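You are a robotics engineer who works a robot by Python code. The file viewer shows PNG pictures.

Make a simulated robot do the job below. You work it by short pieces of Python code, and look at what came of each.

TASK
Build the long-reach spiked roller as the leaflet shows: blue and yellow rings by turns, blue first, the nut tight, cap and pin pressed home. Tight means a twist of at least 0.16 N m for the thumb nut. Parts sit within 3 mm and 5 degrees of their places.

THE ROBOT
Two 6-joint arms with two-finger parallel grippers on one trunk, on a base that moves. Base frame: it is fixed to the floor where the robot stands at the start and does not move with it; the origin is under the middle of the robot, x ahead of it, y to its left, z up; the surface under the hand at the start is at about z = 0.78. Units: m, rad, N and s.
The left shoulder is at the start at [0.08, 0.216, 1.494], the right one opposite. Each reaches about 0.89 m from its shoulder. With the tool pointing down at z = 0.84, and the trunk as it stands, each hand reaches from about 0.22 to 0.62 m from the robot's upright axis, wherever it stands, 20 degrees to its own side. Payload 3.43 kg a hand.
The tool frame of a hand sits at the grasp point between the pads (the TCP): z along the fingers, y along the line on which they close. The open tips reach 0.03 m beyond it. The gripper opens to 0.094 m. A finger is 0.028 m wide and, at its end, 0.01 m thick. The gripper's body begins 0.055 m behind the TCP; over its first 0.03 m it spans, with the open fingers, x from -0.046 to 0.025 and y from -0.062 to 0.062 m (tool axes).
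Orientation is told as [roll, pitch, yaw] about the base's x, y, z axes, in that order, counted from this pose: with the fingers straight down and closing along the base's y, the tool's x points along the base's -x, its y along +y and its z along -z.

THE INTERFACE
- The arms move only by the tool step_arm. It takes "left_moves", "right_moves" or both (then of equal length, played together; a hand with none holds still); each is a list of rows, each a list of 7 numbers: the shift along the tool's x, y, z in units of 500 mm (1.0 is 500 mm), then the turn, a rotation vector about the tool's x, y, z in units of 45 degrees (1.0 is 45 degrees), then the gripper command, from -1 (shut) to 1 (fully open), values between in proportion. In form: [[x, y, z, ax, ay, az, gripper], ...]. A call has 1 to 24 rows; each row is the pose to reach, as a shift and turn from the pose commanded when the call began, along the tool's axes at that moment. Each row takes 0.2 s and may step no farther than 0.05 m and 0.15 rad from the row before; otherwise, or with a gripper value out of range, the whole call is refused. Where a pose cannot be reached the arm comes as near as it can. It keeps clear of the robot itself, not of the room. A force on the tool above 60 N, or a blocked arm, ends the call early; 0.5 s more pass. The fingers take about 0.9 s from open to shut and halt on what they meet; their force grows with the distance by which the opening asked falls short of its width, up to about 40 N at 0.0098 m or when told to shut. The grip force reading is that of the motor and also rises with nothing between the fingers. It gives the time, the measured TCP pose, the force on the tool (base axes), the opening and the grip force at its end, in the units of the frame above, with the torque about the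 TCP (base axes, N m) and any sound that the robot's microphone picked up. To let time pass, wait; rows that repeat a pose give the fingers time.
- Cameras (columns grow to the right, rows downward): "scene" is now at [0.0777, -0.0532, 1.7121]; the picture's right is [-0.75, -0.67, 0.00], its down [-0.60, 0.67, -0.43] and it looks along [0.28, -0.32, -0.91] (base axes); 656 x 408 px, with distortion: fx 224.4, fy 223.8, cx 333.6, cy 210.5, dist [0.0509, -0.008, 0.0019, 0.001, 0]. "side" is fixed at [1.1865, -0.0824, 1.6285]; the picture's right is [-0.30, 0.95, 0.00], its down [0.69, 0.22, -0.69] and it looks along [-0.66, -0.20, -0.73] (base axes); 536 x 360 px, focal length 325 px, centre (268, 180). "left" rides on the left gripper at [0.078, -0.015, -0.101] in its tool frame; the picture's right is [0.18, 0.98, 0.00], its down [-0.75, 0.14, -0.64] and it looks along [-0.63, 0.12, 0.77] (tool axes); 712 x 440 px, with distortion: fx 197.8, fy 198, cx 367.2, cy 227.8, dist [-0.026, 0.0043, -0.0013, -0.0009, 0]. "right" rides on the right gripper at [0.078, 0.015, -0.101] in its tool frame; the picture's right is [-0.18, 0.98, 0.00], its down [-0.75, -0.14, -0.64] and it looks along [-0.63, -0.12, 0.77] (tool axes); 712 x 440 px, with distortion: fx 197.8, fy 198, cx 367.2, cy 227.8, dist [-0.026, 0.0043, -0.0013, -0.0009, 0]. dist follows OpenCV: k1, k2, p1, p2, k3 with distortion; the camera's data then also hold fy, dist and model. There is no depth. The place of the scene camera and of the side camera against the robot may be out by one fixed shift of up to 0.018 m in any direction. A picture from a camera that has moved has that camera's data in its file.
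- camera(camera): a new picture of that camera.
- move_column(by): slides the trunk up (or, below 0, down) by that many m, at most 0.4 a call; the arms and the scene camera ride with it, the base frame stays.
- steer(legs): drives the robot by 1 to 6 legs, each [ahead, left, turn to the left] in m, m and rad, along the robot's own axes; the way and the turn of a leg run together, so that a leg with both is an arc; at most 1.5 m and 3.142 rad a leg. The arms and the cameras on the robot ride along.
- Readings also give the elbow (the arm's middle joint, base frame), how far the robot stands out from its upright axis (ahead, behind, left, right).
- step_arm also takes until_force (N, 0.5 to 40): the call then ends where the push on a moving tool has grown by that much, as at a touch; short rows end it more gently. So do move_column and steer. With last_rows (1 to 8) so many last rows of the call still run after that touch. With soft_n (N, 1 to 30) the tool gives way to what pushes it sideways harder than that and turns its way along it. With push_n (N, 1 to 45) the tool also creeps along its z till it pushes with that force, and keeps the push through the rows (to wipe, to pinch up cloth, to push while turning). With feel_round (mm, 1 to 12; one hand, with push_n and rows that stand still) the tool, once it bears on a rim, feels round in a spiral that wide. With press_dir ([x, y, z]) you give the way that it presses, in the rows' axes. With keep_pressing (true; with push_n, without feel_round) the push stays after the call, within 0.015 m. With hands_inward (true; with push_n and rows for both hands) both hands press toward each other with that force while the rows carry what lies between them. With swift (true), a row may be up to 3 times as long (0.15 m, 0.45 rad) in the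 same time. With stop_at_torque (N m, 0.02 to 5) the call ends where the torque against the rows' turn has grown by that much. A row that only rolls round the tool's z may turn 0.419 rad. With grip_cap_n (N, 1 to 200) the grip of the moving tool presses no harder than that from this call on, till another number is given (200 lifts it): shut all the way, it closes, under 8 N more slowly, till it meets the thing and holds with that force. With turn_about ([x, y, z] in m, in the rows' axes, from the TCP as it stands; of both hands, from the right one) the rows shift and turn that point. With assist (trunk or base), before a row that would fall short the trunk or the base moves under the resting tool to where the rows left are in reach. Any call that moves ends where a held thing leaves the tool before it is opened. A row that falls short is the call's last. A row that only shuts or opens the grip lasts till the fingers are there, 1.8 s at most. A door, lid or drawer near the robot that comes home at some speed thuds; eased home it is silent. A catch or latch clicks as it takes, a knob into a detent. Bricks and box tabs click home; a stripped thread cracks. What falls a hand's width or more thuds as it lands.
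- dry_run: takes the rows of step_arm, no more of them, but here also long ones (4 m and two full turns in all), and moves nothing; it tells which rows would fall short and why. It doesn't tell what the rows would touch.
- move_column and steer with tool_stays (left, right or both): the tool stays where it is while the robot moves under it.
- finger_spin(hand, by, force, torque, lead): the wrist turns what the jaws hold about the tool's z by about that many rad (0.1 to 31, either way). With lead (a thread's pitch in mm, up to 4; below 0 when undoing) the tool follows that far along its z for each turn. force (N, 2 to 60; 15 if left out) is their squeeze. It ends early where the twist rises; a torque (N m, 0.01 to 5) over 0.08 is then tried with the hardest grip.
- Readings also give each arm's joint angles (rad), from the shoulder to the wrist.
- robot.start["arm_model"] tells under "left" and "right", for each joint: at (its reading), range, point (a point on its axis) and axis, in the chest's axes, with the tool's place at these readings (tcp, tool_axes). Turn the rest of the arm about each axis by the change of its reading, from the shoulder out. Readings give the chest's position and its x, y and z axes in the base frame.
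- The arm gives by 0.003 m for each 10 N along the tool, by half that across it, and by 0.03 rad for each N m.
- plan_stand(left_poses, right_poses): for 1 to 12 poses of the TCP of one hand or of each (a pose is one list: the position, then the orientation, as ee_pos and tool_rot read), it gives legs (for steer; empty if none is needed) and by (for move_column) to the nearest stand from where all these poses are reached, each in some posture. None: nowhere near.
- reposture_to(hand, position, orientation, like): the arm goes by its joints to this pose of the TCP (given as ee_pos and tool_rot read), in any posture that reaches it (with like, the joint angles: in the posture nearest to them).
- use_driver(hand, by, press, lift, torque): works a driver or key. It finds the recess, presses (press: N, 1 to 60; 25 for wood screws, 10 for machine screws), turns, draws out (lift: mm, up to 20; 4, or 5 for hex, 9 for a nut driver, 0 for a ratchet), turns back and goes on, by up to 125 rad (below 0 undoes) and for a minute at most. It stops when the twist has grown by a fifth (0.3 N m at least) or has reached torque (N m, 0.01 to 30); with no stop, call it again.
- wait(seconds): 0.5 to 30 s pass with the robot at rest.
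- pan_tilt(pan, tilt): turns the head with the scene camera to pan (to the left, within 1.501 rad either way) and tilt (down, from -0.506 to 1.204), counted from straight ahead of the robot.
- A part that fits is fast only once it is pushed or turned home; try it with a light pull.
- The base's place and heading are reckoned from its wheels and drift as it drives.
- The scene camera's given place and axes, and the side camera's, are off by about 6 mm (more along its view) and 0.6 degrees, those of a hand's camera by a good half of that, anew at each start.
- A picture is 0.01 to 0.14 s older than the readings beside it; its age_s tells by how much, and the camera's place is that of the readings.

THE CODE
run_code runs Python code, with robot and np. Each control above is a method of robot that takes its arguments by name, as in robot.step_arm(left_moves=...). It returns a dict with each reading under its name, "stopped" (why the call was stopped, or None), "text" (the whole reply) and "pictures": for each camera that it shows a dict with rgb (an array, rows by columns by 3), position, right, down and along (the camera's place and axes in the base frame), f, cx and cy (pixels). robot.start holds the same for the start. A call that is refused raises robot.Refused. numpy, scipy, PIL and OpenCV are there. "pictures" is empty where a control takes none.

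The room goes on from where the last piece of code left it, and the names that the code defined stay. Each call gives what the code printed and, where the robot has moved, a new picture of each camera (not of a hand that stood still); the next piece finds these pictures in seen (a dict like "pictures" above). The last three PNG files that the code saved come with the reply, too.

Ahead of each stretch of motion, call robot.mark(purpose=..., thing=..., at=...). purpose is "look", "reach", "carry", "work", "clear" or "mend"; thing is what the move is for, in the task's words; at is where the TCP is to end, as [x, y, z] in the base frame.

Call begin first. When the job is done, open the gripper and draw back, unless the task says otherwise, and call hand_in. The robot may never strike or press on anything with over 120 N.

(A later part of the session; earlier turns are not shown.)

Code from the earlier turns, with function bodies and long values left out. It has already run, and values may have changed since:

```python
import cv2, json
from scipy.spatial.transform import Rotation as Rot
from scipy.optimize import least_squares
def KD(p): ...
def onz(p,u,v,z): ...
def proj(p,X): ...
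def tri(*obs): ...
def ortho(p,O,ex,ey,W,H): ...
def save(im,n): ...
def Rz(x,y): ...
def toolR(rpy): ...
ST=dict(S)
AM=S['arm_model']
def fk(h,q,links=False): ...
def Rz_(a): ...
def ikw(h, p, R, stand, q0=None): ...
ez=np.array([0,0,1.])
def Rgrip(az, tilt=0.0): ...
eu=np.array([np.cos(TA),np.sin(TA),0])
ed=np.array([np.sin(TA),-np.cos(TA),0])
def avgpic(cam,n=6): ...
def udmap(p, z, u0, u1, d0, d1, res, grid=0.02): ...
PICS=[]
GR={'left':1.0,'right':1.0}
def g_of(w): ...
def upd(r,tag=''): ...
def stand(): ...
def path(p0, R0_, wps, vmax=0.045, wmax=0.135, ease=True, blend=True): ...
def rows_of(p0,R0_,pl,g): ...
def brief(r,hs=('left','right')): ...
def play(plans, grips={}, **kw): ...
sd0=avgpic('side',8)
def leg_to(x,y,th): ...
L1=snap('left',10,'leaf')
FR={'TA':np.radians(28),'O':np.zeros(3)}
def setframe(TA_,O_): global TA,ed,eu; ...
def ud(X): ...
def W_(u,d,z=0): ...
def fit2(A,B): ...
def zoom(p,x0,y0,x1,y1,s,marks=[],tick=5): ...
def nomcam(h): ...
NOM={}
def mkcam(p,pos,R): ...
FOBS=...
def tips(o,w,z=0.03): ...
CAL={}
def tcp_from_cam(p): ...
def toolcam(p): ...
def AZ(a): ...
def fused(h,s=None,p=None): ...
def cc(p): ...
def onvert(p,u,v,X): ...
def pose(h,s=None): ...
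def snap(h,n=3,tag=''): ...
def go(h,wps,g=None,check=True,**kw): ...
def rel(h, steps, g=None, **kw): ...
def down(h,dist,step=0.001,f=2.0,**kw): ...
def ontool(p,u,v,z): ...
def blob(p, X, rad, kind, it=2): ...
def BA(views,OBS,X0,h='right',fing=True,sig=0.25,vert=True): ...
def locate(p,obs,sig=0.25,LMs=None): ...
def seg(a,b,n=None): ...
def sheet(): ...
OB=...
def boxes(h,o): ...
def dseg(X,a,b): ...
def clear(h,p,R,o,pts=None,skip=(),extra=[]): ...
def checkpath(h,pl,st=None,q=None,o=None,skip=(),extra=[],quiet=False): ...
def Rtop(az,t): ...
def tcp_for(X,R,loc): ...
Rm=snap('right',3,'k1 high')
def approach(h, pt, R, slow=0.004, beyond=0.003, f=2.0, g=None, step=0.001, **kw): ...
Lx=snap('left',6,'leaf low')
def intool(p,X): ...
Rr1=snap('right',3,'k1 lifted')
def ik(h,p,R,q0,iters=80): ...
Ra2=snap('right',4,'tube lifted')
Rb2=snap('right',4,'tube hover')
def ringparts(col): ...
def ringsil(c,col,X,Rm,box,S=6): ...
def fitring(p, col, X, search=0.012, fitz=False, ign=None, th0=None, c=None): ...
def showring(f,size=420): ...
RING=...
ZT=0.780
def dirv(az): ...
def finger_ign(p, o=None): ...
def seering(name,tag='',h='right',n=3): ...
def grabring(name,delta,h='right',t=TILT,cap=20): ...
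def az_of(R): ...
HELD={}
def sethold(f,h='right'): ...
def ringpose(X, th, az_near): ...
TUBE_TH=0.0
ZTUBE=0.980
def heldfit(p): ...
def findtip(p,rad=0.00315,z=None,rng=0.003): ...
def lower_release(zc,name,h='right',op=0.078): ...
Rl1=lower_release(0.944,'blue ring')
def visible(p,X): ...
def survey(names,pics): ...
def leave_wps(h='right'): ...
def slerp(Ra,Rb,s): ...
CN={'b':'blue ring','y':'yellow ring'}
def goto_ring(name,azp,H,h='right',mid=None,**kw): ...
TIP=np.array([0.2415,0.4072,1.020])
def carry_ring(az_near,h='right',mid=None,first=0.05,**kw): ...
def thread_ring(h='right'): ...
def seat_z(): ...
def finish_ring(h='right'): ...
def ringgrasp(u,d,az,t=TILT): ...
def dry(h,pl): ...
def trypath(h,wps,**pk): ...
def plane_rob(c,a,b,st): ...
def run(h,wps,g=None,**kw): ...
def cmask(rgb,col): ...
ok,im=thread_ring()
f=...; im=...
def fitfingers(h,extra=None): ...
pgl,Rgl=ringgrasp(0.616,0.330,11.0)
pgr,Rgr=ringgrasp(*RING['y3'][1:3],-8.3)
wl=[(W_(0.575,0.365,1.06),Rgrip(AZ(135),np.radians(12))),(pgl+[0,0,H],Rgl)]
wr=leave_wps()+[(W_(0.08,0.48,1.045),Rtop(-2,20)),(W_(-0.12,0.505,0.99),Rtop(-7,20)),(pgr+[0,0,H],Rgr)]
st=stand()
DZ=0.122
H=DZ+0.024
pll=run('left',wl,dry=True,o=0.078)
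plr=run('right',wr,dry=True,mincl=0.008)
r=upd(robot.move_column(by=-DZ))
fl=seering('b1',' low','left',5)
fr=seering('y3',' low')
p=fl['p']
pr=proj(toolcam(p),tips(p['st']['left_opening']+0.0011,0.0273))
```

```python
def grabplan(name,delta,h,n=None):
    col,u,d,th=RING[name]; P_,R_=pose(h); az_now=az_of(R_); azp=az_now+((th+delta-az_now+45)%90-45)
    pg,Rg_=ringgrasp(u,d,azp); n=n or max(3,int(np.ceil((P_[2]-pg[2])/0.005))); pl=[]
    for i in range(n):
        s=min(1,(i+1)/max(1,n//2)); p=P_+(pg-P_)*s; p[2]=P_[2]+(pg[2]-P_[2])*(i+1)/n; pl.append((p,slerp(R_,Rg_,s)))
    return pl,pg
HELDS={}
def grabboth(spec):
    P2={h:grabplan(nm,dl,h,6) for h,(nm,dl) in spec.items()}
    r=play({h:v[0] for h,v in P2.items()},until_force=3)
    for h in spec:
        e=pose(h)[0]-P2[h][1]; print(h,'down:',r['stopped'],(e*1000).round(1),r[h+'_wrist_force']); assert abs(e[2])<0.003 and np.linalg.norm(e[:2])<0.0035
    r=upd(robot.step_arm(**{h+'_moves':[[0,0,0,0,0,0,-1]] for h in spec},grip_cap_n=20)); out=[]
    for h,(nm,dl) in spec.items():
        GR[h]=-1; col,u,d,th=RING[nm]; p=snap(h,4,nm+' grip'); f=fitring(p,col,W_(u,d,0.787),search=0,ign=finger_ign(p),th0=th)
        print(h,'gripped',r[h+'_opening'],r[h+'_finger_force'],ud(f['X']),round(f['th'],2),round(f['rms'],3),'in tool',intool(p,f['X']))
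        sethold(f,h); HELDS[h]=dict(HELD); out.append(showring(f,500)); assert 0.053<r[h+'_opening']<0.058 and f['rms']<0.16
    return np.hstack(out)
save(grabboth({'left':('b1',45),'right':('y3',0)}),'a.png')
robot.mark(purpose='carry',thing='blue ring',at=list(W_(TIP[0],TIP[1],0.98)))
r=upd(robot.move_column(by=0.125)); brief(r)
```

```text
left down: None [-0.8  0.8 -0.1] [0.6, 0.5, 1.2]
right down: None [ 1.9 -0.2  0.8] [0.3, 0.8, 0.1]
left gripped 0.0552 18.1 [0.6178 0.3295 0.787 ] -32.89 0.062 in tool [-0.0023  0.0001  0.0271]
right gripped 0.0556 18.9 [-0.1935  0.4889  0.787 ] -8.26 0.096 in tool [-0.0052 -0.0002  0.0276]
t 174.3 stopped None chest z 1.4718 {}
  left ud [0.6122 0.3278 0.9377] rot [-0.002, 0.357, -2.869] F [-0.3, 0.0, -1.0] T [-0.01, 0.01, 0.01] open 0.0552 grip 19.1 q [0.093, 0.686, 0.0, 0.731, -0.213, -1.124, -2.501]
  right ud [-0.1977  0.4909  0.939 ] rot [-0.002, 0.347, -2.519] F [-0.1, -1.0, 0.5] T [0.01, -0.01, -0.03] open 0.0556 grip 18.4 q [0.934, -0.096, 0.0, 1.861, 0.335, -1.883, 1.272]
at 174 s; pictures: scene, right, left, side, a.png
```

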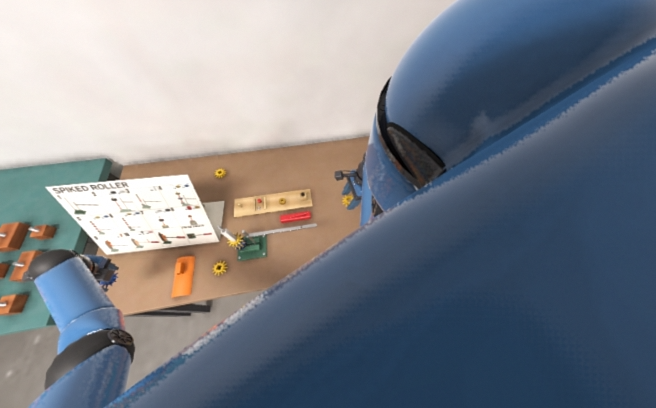

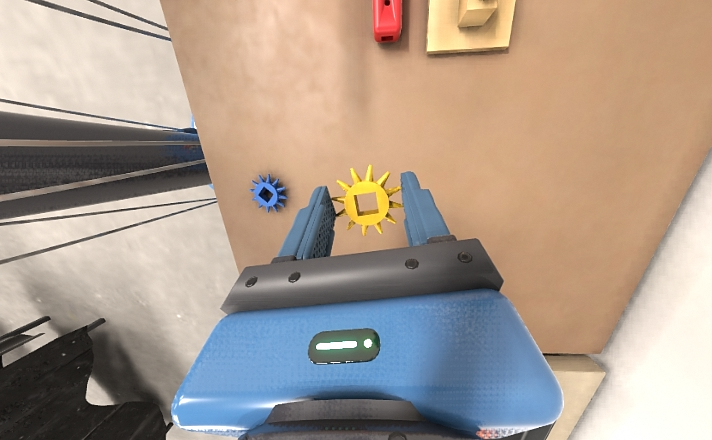

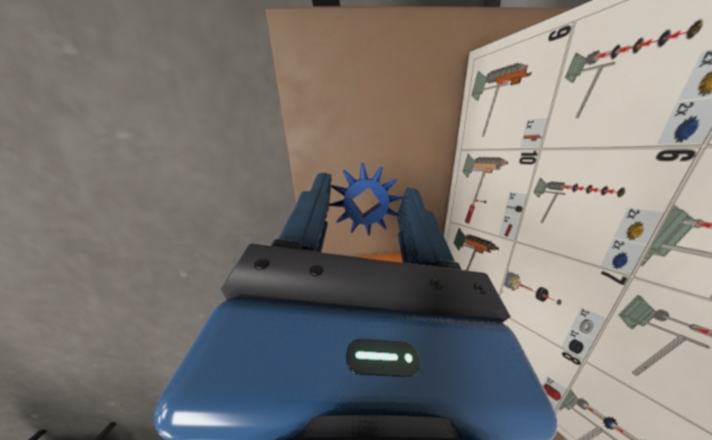

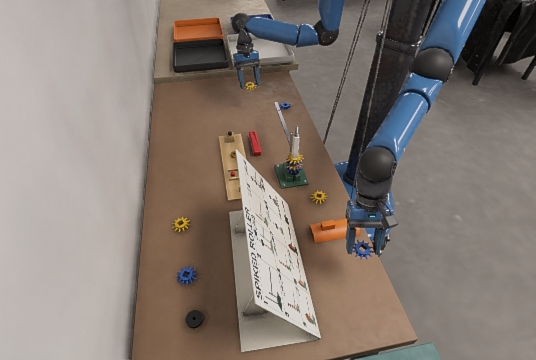

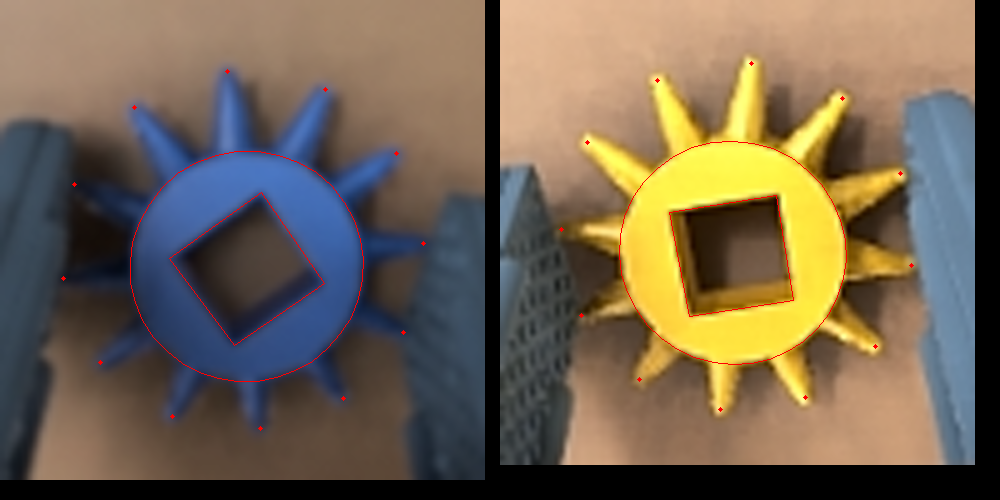

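```python
def carry_ring(az_near,h='right',mid=None,first=0.05,z1=0.975,other=None,**kw):
    HELD.update(HELDS.get(h,{})) if h in HELDS else None
    pa,Ra_=ringpose(W_(TIP[0],TIP[1],TIP[2]+0.007+0.010),TUBE_TH,az_near)
    pb,_=ringpose(W_(TIP[0],TIP[1],ZTUBE+0.007+0.011),TUBE_TH,az_near)
    robot.mark(purpose='carry',thing=CN[HELD['col']],at=list(pb-[0,0,0.04]))
    p,R=pose(h); w=[]
    if first: w.append((p+[0,0,first]+0.02*(pa-p)*[1,1,0],R))
    m1=p+0.3*(pa-p); m1[2]=max(z1,p[2]+0.02); m2=p+0.84*(pa-p); m2[2]=1.072
    if mid is not None: m1[:2]=W_(*mid[0])[:2]; m2[:2]=W_(*mid[1])[:2]
    pl=run(h,w+[(m1,slerp(R,Ra_,0.35)),(m2,slerp(R,Ra_,0.93)),(pa+[0,0,0.005],Ra_),(pa,Ra_)],mincl=0.008,vmax=0.043,dry=True)
    assert 'every row' in dry(h,pl)
    if kw.get('dry'): return pl
    r=play({h:pl,**(other or {})}); assert not r['stopped']
    over_to_hover(h,pa,pb)
def over_to_hover(h,pa,pb):
    p=snap(h,3,'over'); f=heldfit(p); X,s=findtip(p,rng=0.005); off=(X-f['X'])*[1,1,0]
    print('over: offset',(ud(off+FR['O'])*1000).round(1),'tip',ud(X),'score %.2f'%s,'ring th %.1f rms %.3f'%(f['th'],f['rms']),'shift in hand',((intool(p,f['X'])-HELD['c'])*1000).round(1))
    save(zoom(p,335,170,400,235,9,[(proj(cc(p),X),(255,0,0),2)]),'over.png')
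    assert s>0.55 and np.linalg.norm(off)<0.0055 and f['rms']<0.25
    sh=off*(0.6 if np.linalg.norm(off)>0.0028 else 0)
    r=rel(h,[sh+(pb-pa)*s for s in (0.25,0.5,0.72,0.9,1)]); assert np.linalg.norm(r[h+'_wrist_force'])<2.5
carry_ring(45,'left',mid=((0.5,0.34),(0.30,0.385)),first=0)
ok,im=thread_ring('left')
if ok:
    f,im2=finish_ring('left'); im=np.hstack([im,im2])
save(im,'a.png')
```

```text
left rows 12 err 0.0000 margin [1.27 1.45 0.77 2.63 0.21 0.36] end q [-0.59  0.3   0.    1.76 -0.23 -1.78 -2.53] {'axle': (0.015, 'tip')}
over: offset [ 1.4 -1.1  0. ] tip [0.2408 0.4082 1.02  ] score 0.74 ring th -0.5 rms 0.147 shift in hand [0.3 0.3 0.1]
hover: offset [ 3.02 -0.55  0.  ] score 0.64 ring th -0.50 z 0.9982
Traceback (most recent call last):
  File "code73", line 24, in <module>
    ok,im=thread_ring('left')
          ~~~~~~~~~~~^^^^^^^^
  File "code61", line 21, in thread_ring
    assert s>0.55 and np.linalg.norm(off)<0.003
           ^^^^^^^^^^^^^^^^^^^^^^^^^^^^^^^^^^^^
AssertionError
at 178 s; pictures: scene, left, side, over.png
```

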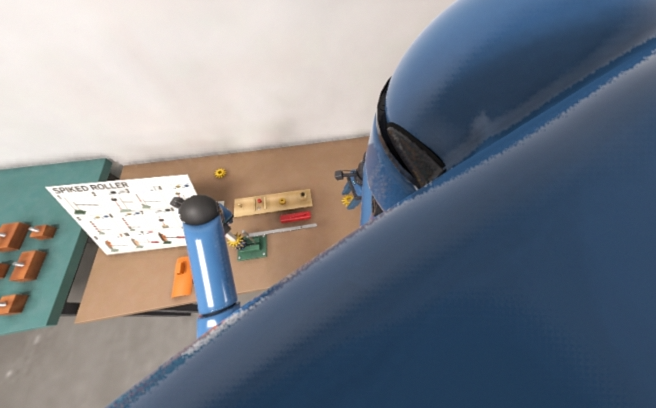

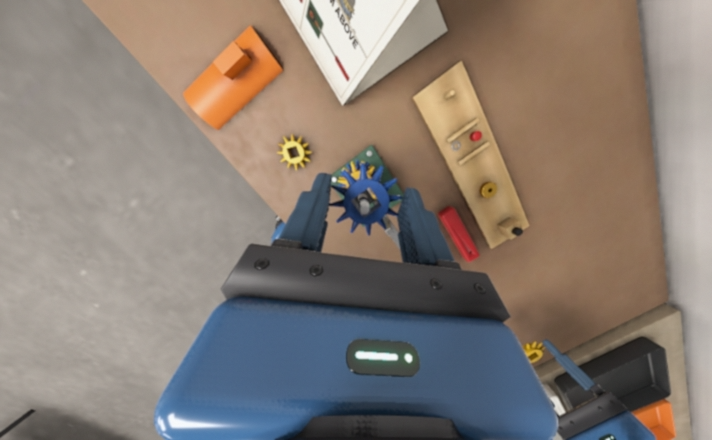

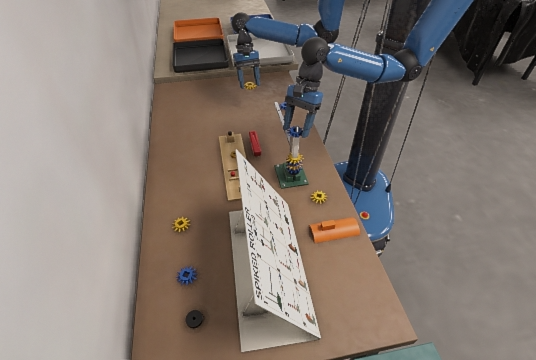

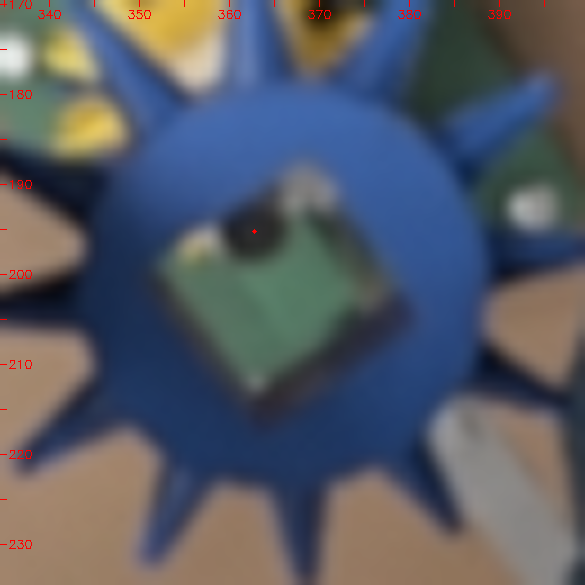

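```python
p=snap('left',8,'hover2'); f=heldfit(p); X,s=findtip(p); print(ud(f['X']),f['th'],ud(X),s,ud(pose('left')[0]))
q=dict(p); q['rgb']=np.clip((p['rgb']/255.)**0.7*290,0,255).astype(np.uint8)
save(np.hstack([zoom(q,348,184,388,224,18,[(proj(cc(p),X),(255,0,0),3),(proj(cc(p),W_(*TIP)),(0,255,0),3)]),showring(f,720)]),'a.png')
```

```text
[0.2406 0.4102 0.9982] -0.49720733305294584 [0.2436 0.4097 1.02  ] 0.6395242889510632 [0.2353 0.4048 1.0245]
at 178 s; pictures: a.png
```

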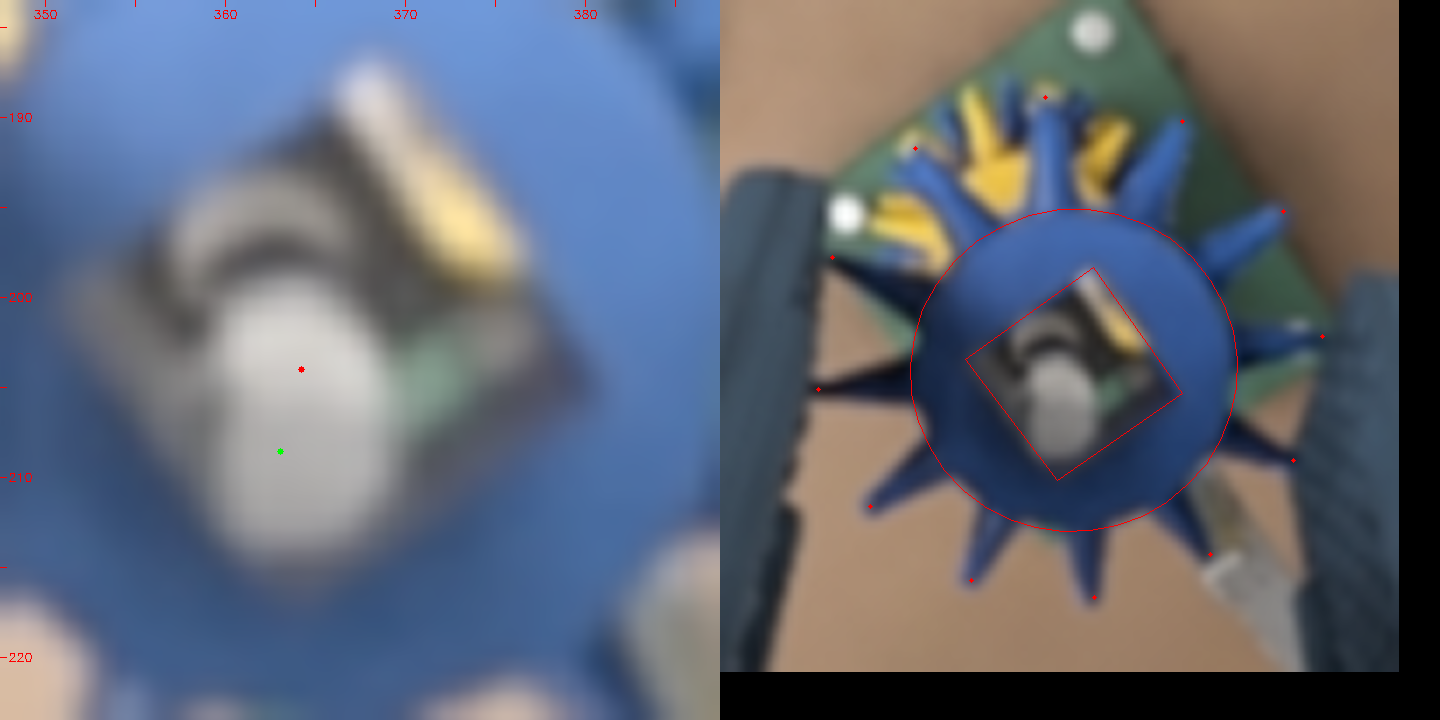

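```python
def findtip(p,rad=0.00315,z=None,rng=0.003):
    c=cc(p); X=W_(*TIP)
    if z is not None: X[2]=z
    res=0.0001; n=2*int((rng+rad+0.002)/res)+1
    im=ortho(c,X-np.array([n//2*res,n//2*res,0]),[res,0,0],[0,res,0],n,n).astype(np.float32)
    g=cv2.GaussianBlur(np.sqrt(im),(0,0),2); gx=cv2.Sobel(g,cv2.CV_32F,1,0); gy=cv2.Sobel(g,cv2.CV_32F,0,1)
    aw=(X-c['position']); a0=np.arctan2(aw[1],aw[0]); above=(fused(p['hand'],p['st'],p)[0][2]-0.033>X[2])
    a=np.linspace(0,2*np.pi,48,endpoint=False) if (p['hand']=='right' or above) else a0+np.linspace(-1.65,1.65,40)
    best=(-1e9,); k=int(rng/res); dy,dx=np.mgrid[-k:k+1,-k:k+1]
    for r_ in ((rad-0.0002,rad,rad+0.0002) if len(a)==48 else (0.0034,)):
        xs=np.round(n//2+dx[...,None]+r_/res*np.cos(a)).astype(int); ys=np.round(n//2+dy[...,None]+r_/res*np.sin(a)).astype(int)
        rg=(gx[ys,xs]*np.cos(a)[:,None]+gy[ys,xs]*np.sin(a)[:,None]).mean(-1)
        for sg in (1,-1):
            s=np.tanh(sg*rg/1.5).mean(-1); i=np.unravel_index(s.argmax(),s.shape)
            if s[i]>best[0]: best=(s[i],dx[i]*res,dy[i]*res,r_)
    return X+np.array([best[1],best[2],0]),best[0]
X,s=findtip(p); print(ud(X),s,proj(cc(p),X),ud(onz(cc(p),364,209.3,1.02)))
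assert np.linalg.norm(proj(cc(p),X)[0]-[364,209.3])<0.9
def thread_ring(h='right',maxoff=0.004):
    p=snap(h,3,'hover'); f=heldfit(p); X,s=findtip(p); off=(X-f['X'])*[1,1,0]; dth=f['th']-TUBE_TH
    print('hover: offset',(ud(off+FR['O'])*1000).round(2),'score %.2f'%s,'ring th %.2f'%f['th'],'z %.4f'%f['X'][2])
    im=zoom(p,340,175,395,230,9,[(proj(cc(p),X),(255,0,0),2)]); save(im,'hover.png')
    assert s>0.5 and np.linalg.norm(off)<maxoff
    gap=f['X'][2]-0.007-ZTUBE; a=np.radians(dth) if abs(dth)>0.4 else 0
    P_,R_=pose(h); arm=P_-f['X']; off=off+(Rz_(a)@arm-arm)
    zs=[gap*0.35,gap*0.6,gap-0.0025]+[gap-0.0025+0.001*(i+1) for i in range(6)]+[gap+0.006,gap+0.009]
    r=rel(h,[list(off+[0,0,-z])+[0,0,a] for z in zs],until_force=3,soft_n=1.5)
    P_,R_=pose(h); z=(P_+R_@HELD['c'])[2]; print('probe:',r['stopped'],'ring z %.4f'%z,r[h+'_wrist_force'],r[h+'_torque'])
    return z<ZTUBE+0.007-0.004,im
ok,im=thread_ring('left')
if ok:
    f,im2=finish_ring('left'); im=np.hstack([im,im2])
save(im,'a.png')
```

```text
[0.2407 0.4075 1.02  ] 0.7785426894731939 [[364.0894 209.3096]] [0.2407 0.4074 1.02  ]
hover: offset [ 0.11 -2.75  0.  ] score 0.78 ring th -0.50 z 0.9982
probe: None ring z 0.9783 [0.6, 0.4, 0.1] [-0.02, -0.01, -0.02]
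lowered to [0.2416 0.4073 0.9438] None [-0.1, -0.8, 0.3]
released None 0.0776
seated 5 [0.2414 0.4077 0.9035] th 0.04 rms 0.120
at 184 s; pictures: scene, left, side, hover.png, a.png
```

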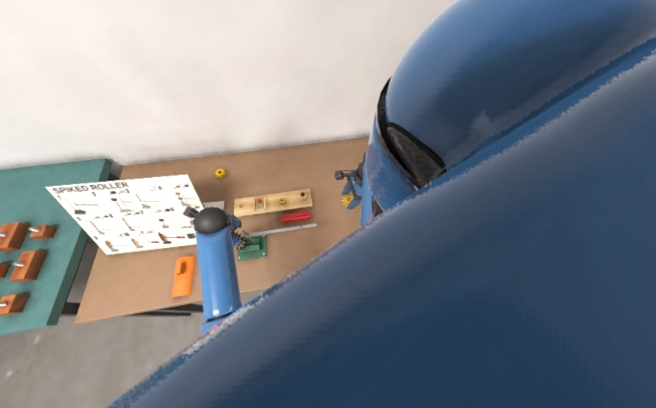

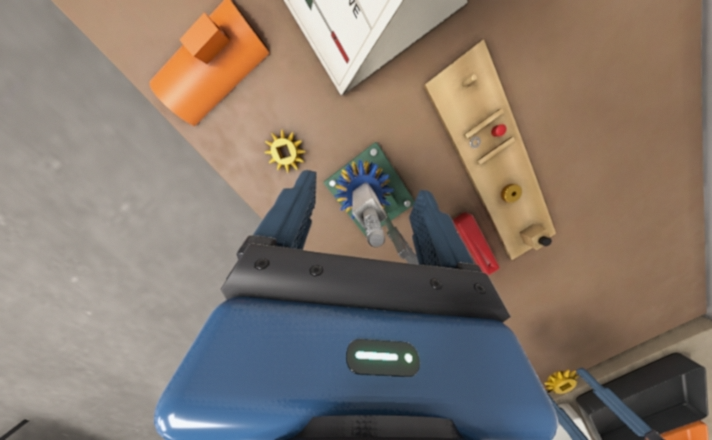

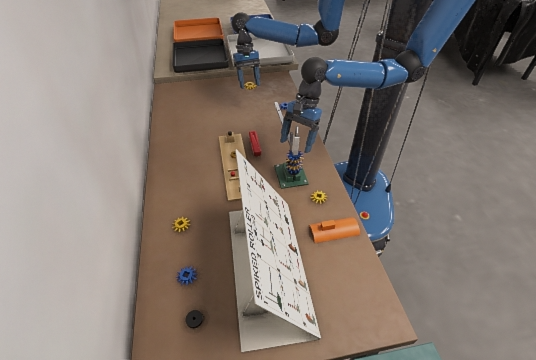

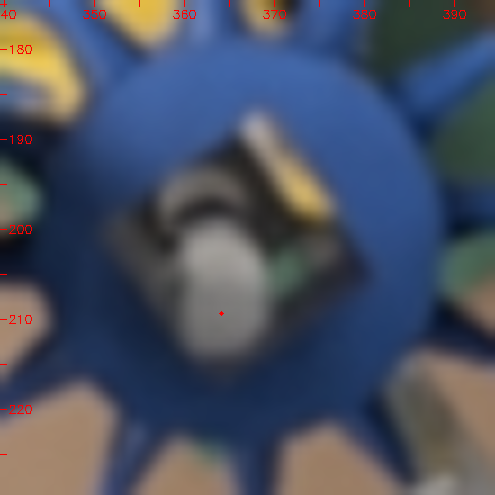

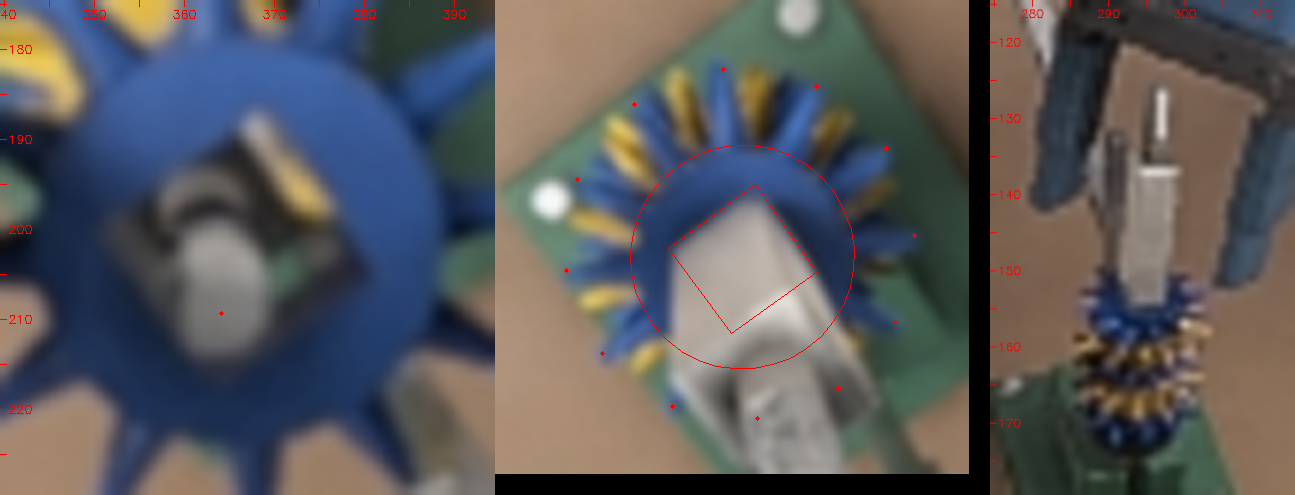

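```python
Lb_=[p for p in PICS if p['hand']=='left' and p['tag']=='tube lifted'][0]
row1=[zoom(Rr1,40,160,90,210,7),zoom(Rb2,495,70,545,120,7),zoom(Ra2,330,72,380,122,7),zoom(Lb_,202,145,252,195,7)]
row2=[zoom(Lb_,437,185,487,235,7),zoom(Rm,330,0,380,50,7),zoom(Rm,250,0,300,50,7),zoom(Rb2,500,0,550,50,7)]
save(np.vstack([np.hstack(row1),np.hstack(row2)]),'a.png')
d3=avgpic('side',6); qL=np.array(ST['left_joint angles']); st=stand(); P_,R_,pts,axs=fk('left',qL,True); Rc=Rz_(st[2]); pw=pts@Rc.T+[st[0],st[1],st[3]]
ax=Rc@axs[4]; tube=[pw[5]+ax*s for s in np.arange(0,0.31,0.05)]
mk=[(proj(d3,tube),(255,0,0),3),(proj(d3,[pw[3]]),(0,255,0),4)]
up=np.cross(ax,d3['along']); up/=np.linalg.norm(up)
mk+=[(proj(d3,[t+up*0.04*s for t in tube for s in (1,-1)]),(255,255,0),2)]
save(zoom(d3,290,30,450,130,8,mk),'b.png')
```

```text
at 184 s; pictures: a.png, b.png
```

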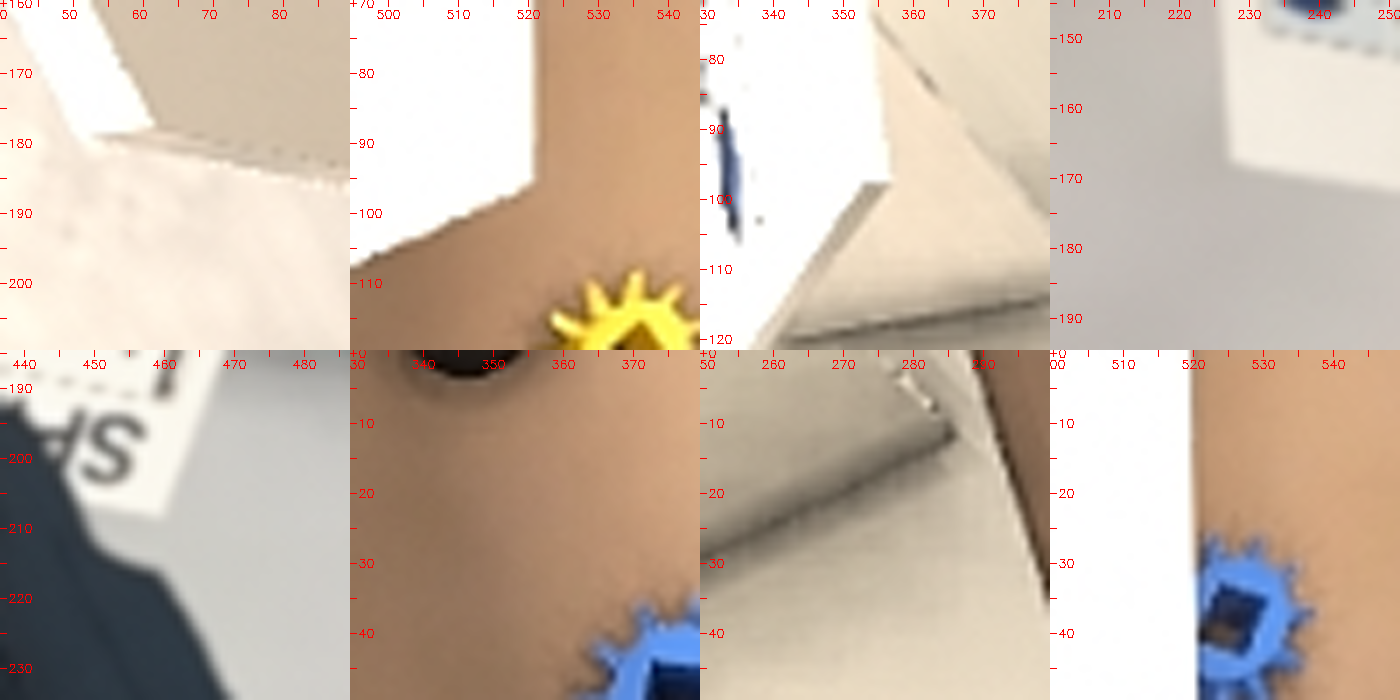

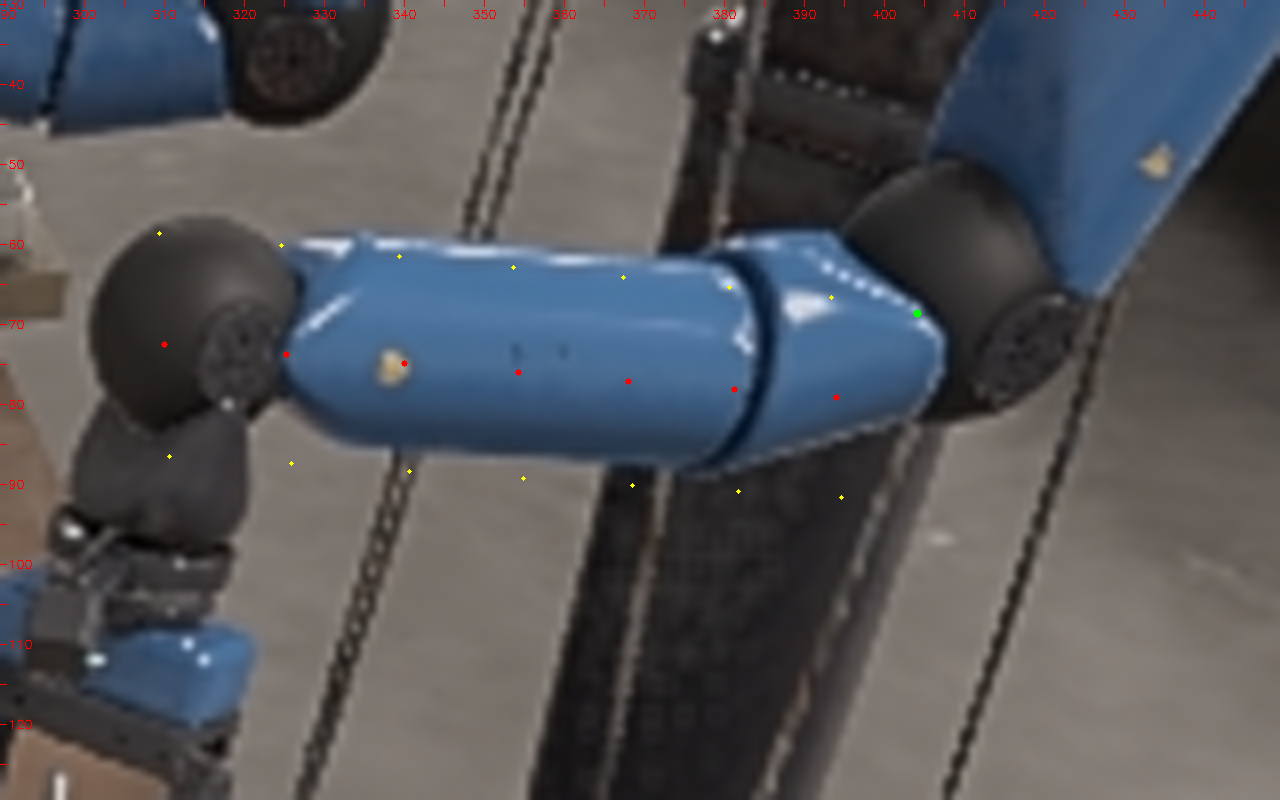

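```python
X,e=tri((cc(Rr1),56,179),(cc(Rb2),520.8,95.5),(cc(Ra2),355,97.5),(cc(Lb_),227,167.5)); print('TR',ud(X),e); TRu=ud(X)
X=onz(cc(Lb_),460,208.5,X[2]); print('TL',ud(X),'edge pts',ud(onz(cc(Rb2),519.7,0,TRu[2]))); TLu=ud(X)
print('k2',ud(onz(cc(Rm),346,3.2,0.785)), ud(onz(sd0,194,317.6,0.789)),'b3 by side',ud(onz(sd0,186.6,274.5,0.794)))
print('BR',ud(onz(cc(Rl1),414,106,0.783)),'BL',ud(onz(cc(Lx),534,148,0.783)))
```

```text
TR [0.3407 0.6013 1.0435] [array([-2.7,  1.6]), array([0.3, 0.1]), array([0.1, 0.1]), array([ 0.7, -0.3])]
TL [0.7646 0.6242 1.0435] edge pts [0.4419 0.6044 1.0435]
k2 [0.6372 0.7552 0.785 ] [0.674  0.7528 0.789 ] b3 by side [0.5535 0.7695 0.794 ]
BR [0.3456 0.4521 0.783 ] BL [0.7619 0.4659 0.783 ]
at 184 s; pictures: none, as the robot has not moved
```

```python
def sheet():
    out=[seg([0.3456+s*0.418,0.452+s*0.014,0.783],[0.3407+s*0.42,0.6013+s*0.014,1.0435],30) for s in np.linspace(0,1,36)]
    out.append(seg([0.3407,0.6013,1.0435],[0.7607,0.6153,1.0435],120))
    for u in (0.415,0.69): out+= [seg([u,0.635,0.783],[u,0.56,0.965],20)]
    return np.vstack(out)
OB['leaflet']=(sheet(),0.002)
_clear0=clear
def clear(h,p,R,o,pts=None,skip=(),extra=[]):
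    res=_clear0(h,p,R,o,None,skip,extra)
    if pts is not None:
        ax=pts[4]-pts[5]; ax/=np.linalg.norm(ax); knee=pts[5]+0.24*ax
        for k,(U,rad) in OB.items():
            if k in skip: continue
            X=FR['O']+U[:,:1]*eu+U[:,1:2]*ed+U[:,2:]*ez
            res[k]=min(res[k],(min(dseg(X,pts[5],knee).min()-0.040,dseg(X,knee,pts[3]).min()-0.045)-rad,'forearm'),(dseg(X,pts[1],pts[3]).min()-0.055-rad,'upper'))
    return res
def mkstand(uc,dc,psi,z): c=W_(uc,dc); return np.array([c[0],c[1],AZ(psi),z])
def shoulder(h,st): return np.array([st[0],st[1],st[3]])+Rz_(st[2])@np.array(AM[h]['point'][1])
def grasp_t(u,d,az,t,zc=0.0013):
    R=Rtop(az,t); tr=np.radians(max(t,1e-3)); hh=0.0057
    fwd=min(0.5*hh*(1/np.tan(tr)-np.tan(tr))+0.0003,0.0134*np.cos(tr)-0.5*hh*np.tan(tr))
    return tcp_for(W_(u,d,ZT+zc)-fwd*dirv(az),R,[-0.0134,0,0.03]),R
def chest_for(h,p,R,st,q4):
    w=p-0.205*R[:,2]; s=shoulder(h,st); r=np.linalg.norm((w-s)[:2]); a,b=0.3643,0.3197
    L2=a*a+b*b+2*a*b*np.cos(q4-0.218); return min(1.508,w[2]+np.sqrt(max(L2-r*r,0))),r
def evalpick(st,u,d,az,t,q4=0.4,h='left'):
    p,R=grasp_t(u,d,az,t); st=st.copy(); st[3],r=chest_for(h,p,R,st,q4)
    s=shoulder(h,st); a=np.arctan2(*(p-s)[1::-1])-st[2]; off=((AZ(az)+np.pi-st[2]-a)+np.pi)%(2*np.pi)-np.pi
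    q,e,pts=ikw(h,p,R,st,np.array([a if h=='left' else -a,0.6,0,0.6,0,-1.2,np.clip(off if h=='left' else -off,-2.9,2.9)]))
    c=clear(h,p,R,0.078,pts)['leaflet']; return round(float(c[0]),3),c[1],'chest %.3f r %.3f e %.4f'%(st[3],r,e),q.round(2).tolist()
for (uc,dc,psi) in ((0.49,0.075,135),(0.5,0.074,150),(0.44,0.085,120)):
    st=mkstand(uc,dc,psi,1.5); print('stand',uc,dc,psi,'shoulder',ud(shoulder('left',st)))
    for nm,u,d in (('b3',0.539,0.781),('y2',0.3624,0.794),('k2',0.6595,0.764)):
        for az,t in ((0,0),(0,10),(-45,10),(-80,10),(0,20),(-30,20),(-75,20)):
            print('  ',nm,az,t,evalpick(st,u,d,az,t))
```

```text
stand 0.49 0.075 135 shoulder [0.5862 0.284  1.5002]
   b3 0 0 (0.024, 'forearm', 'chest 1.480 r 0.499 e 0.0000', [0.69, 0.64, 0.0, 0.39, -0.0, -1.03, -1.48])
   b3 0 10 (0.022, 'forearm', 'chest 1.473 r 0.505 e 0.0000', [0.61, 0.65, 0.0, 0.39, -0.2, -1.08, -1.3])
   b3 -45 10 (0.024, 'forearm', 'chest 1.442 r 0.531 e 0.0000', [0.64, 0.71, 0.0, 0.39, -0.11, -1.25, -0.6])
   b3 -80 10 (0.025, 'forearm', 'chest 1.431 r 0.539 e 0.0000', [0.68, 0.73, 0.0, 0.39, -0.01, -1.3, -0.07])
   b3 0 20 (0.013, 'forearm', 'chest 1.456 r 0.512 e 0.0000', [0.54, 0.67, 0.0, 0.39, -0.37, -1.17, -1.17])
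   b3 -30 20 (0.015, 'forearm', 'chest 1.414 r 0.546 e 0.0000', [0.58, 0.75, 0.0, 0.39, -0.26, -1.38, -0.76])
   b3 -75 20 (0.006, 'forearm', 'chest 1.375 r 0.573 e 0.0000', [0.67, 0.82, 0.0, 0.4, -0.05, -1.56, -0.14])
   y2 0 0 (0.014, 'forearm', 'chest 1.408 r 0.557 e 0.0000', [0.37, 0.77, 0.0, 0.39, -0.0, -1.17, -1.16])
   y2 0 10 (0.006, 'forearm', 'chest 1.381 r 0.574 e 0.0000', [0.31, 0.82, 0.0, 0.39, -0.16, -1.3, -1.04])
   y2 -45 10 (-0.003, 'forearm', 'chest 1.347 r 0.595 e 0.0000', [0.35, 0.88, 0.0, 0.39, -0.06, -1.44, -0.33])
   y2 -80 10 (-0.002, 'forearm', 'chest 1.344 r 0.596 e 0.0000', [0.39, 0.88, 0.0, 0.4, 0.04, -1.45, 0.21])
   y2 0 20 (-0.01, 'forearm', 'chest 1.345 r 0.591 e 0.0000', [0.26, 0.87, 0.0, 0.39, -0.3, -1.45, -0.98])
   y2 -30 20 (-0.021, 'forearm', 'chest 1.291 r 0.619 e 0.0000', [0.3, 0.96, 0.0, 0.39, -0.18, -1.65, -0.55])
   y2 -75 20 (-0.016, 'forearm', 'chest 1.263 r 0.631 e 0.0000', [0.39, 1.0, 0.0, 0.4, 0.05, -1.74, 0.13])
   k2 0 0 (0.018, 'forearm', 'chest 1.494 r 0.486 e 0.0000', [0.94, 0.61, 0.0, 0.39, -0.0, -1.0, -1.72])
   k2 0 10 (0.018, 'forearm', 'chest 1.497 r 0.481 e 0.0000', [0.85, 0.6, 0.0, 0.39, -0.21, -0.99, -1.52])
   k2 -45 10 (0.023, 'forearm', 'chest 1.466 r 0.511 e 0.0000', [0.87, 0.66, 0.0, 0.39, -0.15, -1.17, -0.81])
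   k2 -80 10 (0.023, 'forearm', 'chest 1.450 r 0.524 e 0.0000', [0.91, 0.69, 0.0, 0.39, -0.05, -1.25, -0.28])
   k2 0 20 (0.012, 'forearm', 'chest 1.490 r 0.480 e 0.0000', [0.78, 0.6, 0.0, 0.39, -0.41, -1.03, -1.35])
   k2 -30 20 (0.017, 'forearm', 'chest 1.450 r 0.518 e 0.0000', [0.8, 0.68, 0.0, 0.39, -0.32, -1.26, -0.94])
   k2 -75 20 (0.012, 'forearm', 'chest 1.402 r 0.555 e 0.0000', [0.88, 0.77, 0.0, 0.39, -0.12, -1.49, -0.33])
stand 0.5 0.074 150 shoulder [0.5389 0.3007 1.5002]
   b3 0 0 (0.03, 'forearm', 'chest 1.499 r 0.480 e 0.0000', [1.05, 0.6, 0.0, 0.39, -0.0, -0.99, -1.57])
   b3 0 10 (0.029, 'forearm', 'chest 1.496 r 0.482 e 0.0000', [0.96, 0.6, 0.0, 0.39, -0.2, -1.02, -1.38])
   b3 -45 10 (0.033, 'forearm', 'chest 1.467 r 0.510 e 0.0000', [0.99, 0.66, 0.0, 0.39, -0.13, -1.19, -0.67])
   b3 -80 10 (0.034, 'forearm', 'chest 1.455 r 0.520 e 0.0000', [1.03, 0.68, 0.0, 0.39, -0.03, -1.25, -0.15])
   b3 0 20 (0.022, 'forearm', 'chest 1.484 r 0.486 e 0.0000', [0.89, 0.61, 0.0, 0.39, -0.39, -1.09, -1.22])
   b3 -30 20 (0.026, 'forearm', 'chest 1.445 r 0.522 e 0.0000', [0.92, 0.69, 0.0, 0.39, -0.29, -1.31, -0.82])
   b3 -75 20 (0.018, 'forearm', 'chest 1.405 r 0.553 e 0.0000', [1.01, 0.76, 0.0, 0.39, -0.08, -1.5, -0.21])
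   y2 0 0 (0.027, 'forearm', 'chest 1.452 r 0.524 e 0.0000', [0.7, 0.69, 0.0, 0.39, -0.0, -1.09, -1.23])
   y2 0 10 (0.022, 'forearm', 'chest 1.432 r 0.539 e 0.0000', [0.63, 0.73, 0.0, 0.39, -0.17, -1.2, -1.09])
   y2 -45 10 (0.018, 'forearm', 'chest 1.402 r 0.561 e 0.0000', [0.67, 0.78, 0.0, 0.39, -0.07, -1.34, -0.39])
   y2 -80 10 (0.018, 'forearm', 'chest 1.398 r 0.564 e 0.0000', [0.72, 0.79, 0.0, 0.4, 0.03, -1.36, 0.15])
   y2 0 20 (0.01, 'forearm', 'chest 1.404 r 0.554 e 0.0000', [0.58, 0.76, 0.0, 0.39, -0.32, -1.33, -1.0])
   y2 -30 20 (0.0, 'forearm', 'chest 1.359 r 0.583 e 0.0000', [0.62, 0.84, 0.0, 0.39, -0.2, -1.53, -0.58])
   y2 -75 20 (0.006, 'forearm', 'chest 1.332 r 0.599 e 0.0000', [0.71, 0.89, 0.0, 0.4, 0.02, -1.63, 0.07])
   k2 0 0 (0.022, 'forearm', 'chest 1.501 r 0.479 e 0.0000', [1.3, 0.6, 0.0, 0.39, -0.0, -0.99, -1.83])
   k2 0 10 (0.022, 'forearm', 'chest 1.508 r 0.470 e 0.0000', [1.22, 0.58, 0.0, 0.39, -0.21, -0.95, -1.62])
   k2 -45 10 (0.028, 'forearm', 'chest 1.477 r 0.500 e 0.0000', [1.23, 0.64, 0.0, 0.39, -0.16, -1.14, -0.9])
   k2 -80 10 (0.028, 'forearm', 'chest 1.460 r 0.516 e 0.0000', [1.27, 0.67, 0.0, 0.39, -0.07, -1.23, -0.37])
   k2 0 20 (0.017, 'forearm', 'chest 1.504 r 0.466 e 0.0000', [1.15, 0.57, 0.0, 0.39, -0.43, -0.97, -1.42])
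   k2 -30 20 (0.024, 'forearm', 'chest 1.465 r 0.504 e 0.0000', [1.16, 0.65, 0.0, 0.39, -0.34, -1.21, -1.01])
   k2 -75 20 (0.018, 'forearm', 'chest 1.415 r 0.545 e 0.0000', [1.23, 0.74, 0.0, 0.39, -0.15, -1.46, -0.41])
stand 0.44 0.085 120 shoulder [0.587  0.2619 1.5002]
   b3 0 0 (0.016, 'forearm', 'chest 1.455 r 0.521 e 0.0000', [0.43, 0.69, 0.0, 0.39, -0.0, -1.08, -1.48])
   b3 0 10 (0.014, 'forearm', 'chest 1.447 r 0.527 e 0.0000', [0.35, 0.7, 0.0, 0.39, -0.19, -1.13, -1.32])
   b3 -45 10 (0.014, 'forearm', 'chest 1.413 r 0.553 e 0.0000', [0.38, 0.76, 0.0, 0.39, -0.11, -1.3, -0.61])
   b3 -80 10 (0.013, 'forearm', 'chest 1.401 r 0.561 e 0.0000', [0.43, 0.78, 0.0, 0.39, -0.01, -1.35, -0.07])
   b3 0 20 (0.005, 'forearm', 'chest 1.430 r 0.533 e 0.0000', [0.29, 0.72, 0.0, 0.39, -0.36, -1.21, -1.19])
   b3 -30 20 (0.003, 'forearm', 'chest 1.383 r 0.568 e 0.0000', [0.32, 0.8, 0.0, 0.39, -0.26, -1.44, -0.78])
   b3 -75 20 (-0.009, 'forearm', 'chest 1.338 r 0.595 e 0.0000', [0.41, 0.88, 0.0, 0.4, -0.05, -1.62, -0.14])
   y2 0 0 (0.002, 'forearm', 'chest 1.377 r 0.578 e 0.0000', [0.12, 0.83, 0.0, 0.39, -0.0, -1.22, -1.17])
   y2 0 10 (-0.006, 'forearm', 'chest 1.348 r 0.594 e 0.0000', [0.06, 0.88, 0.0, 0.39, -0.16, -1.35, -1.07])
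   y2 -45 10 (-0.019, 'forearm', 'chest 1.308 r 0.615 e 0.0000', [0.1, 0.94, 0.0, 0.39, -0.06, -1.5, -0.35])
   y2 -80 10 (-0.019, 'forearm', 'chest 1.304 r 0.617 e 0.0000', [0.14, 0.95, 0.0, 0.4, 0.04, -1.51, 0.21])
   y2 0 20 (-0.024, 'forearm', 'chest 1.309 r 0.611 e 0.0000', [0.01, 0.93, 0.0, 0.39, -0.3, -1.5, -1.01])
   y2 -30 20 (-0.039, 'forearm', 'chest 1.243 r 0.639 e 0.0000', [0.05, 1.03, 0.0, 0.4, -0.19, -1.72, -0.58])
   y2 -75 20 (-0.04, 'forearm', 'chest 1.205 r 0.652 e 0.0000', [0.14, 1.09, 0.0, 0.4, 0.04, -1.83, 0.13])
   k2 0 0 (0.011, 'forearm', 'chest 1.471 r 0.507 e 0.0000', [0.67, 0.66, 0.0, 0.39, -0.0, -1.05, -1.71])
   k2 0 10 (0.011, 'forearm', 'chest 1.474 r 0.503 e 0.0000', [0.59, 0.65, 0.0, 0.39, -0.2, -1.04, -1.53])
   k2 -45 10 (0.014, 'forearm', 'chest 1.440 r 0.532 e 0.0000', [0.61, 0.71, 0.0, 0.39, -0.14, -1.22, -0.81])
   k2 -80 10 (0.013, 'forearm', 'chest 1.423 r 0.546 e 0.0000', [0.64, 0.74, 0.0, 0.39, -0.05, -1.31, -0.28])
   k2 0 20 (0.005, 'forearm', 'chest 1.467 r 0.502 e 0.0000', [0.52, 0.64, 0.0, 0.39, -0.4, -1.07, -1.37])
   k2 -30 20 (0.008, 'forearm', 'chest 1.422 r 0.540 e 0.0000', [0.54, 0.73, 0.0, 0.39, -0.31, -1.31, -0.95])
   k2 -75 20 (-0.001, 'forearm', 'chest 1.369 r 0.577 e 0.0000', [0.62, 0.83, 0.0, 0.4, -0.12, -1.55, -0.33])
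at 184 s; pictures: none, as the robot has not moved
```

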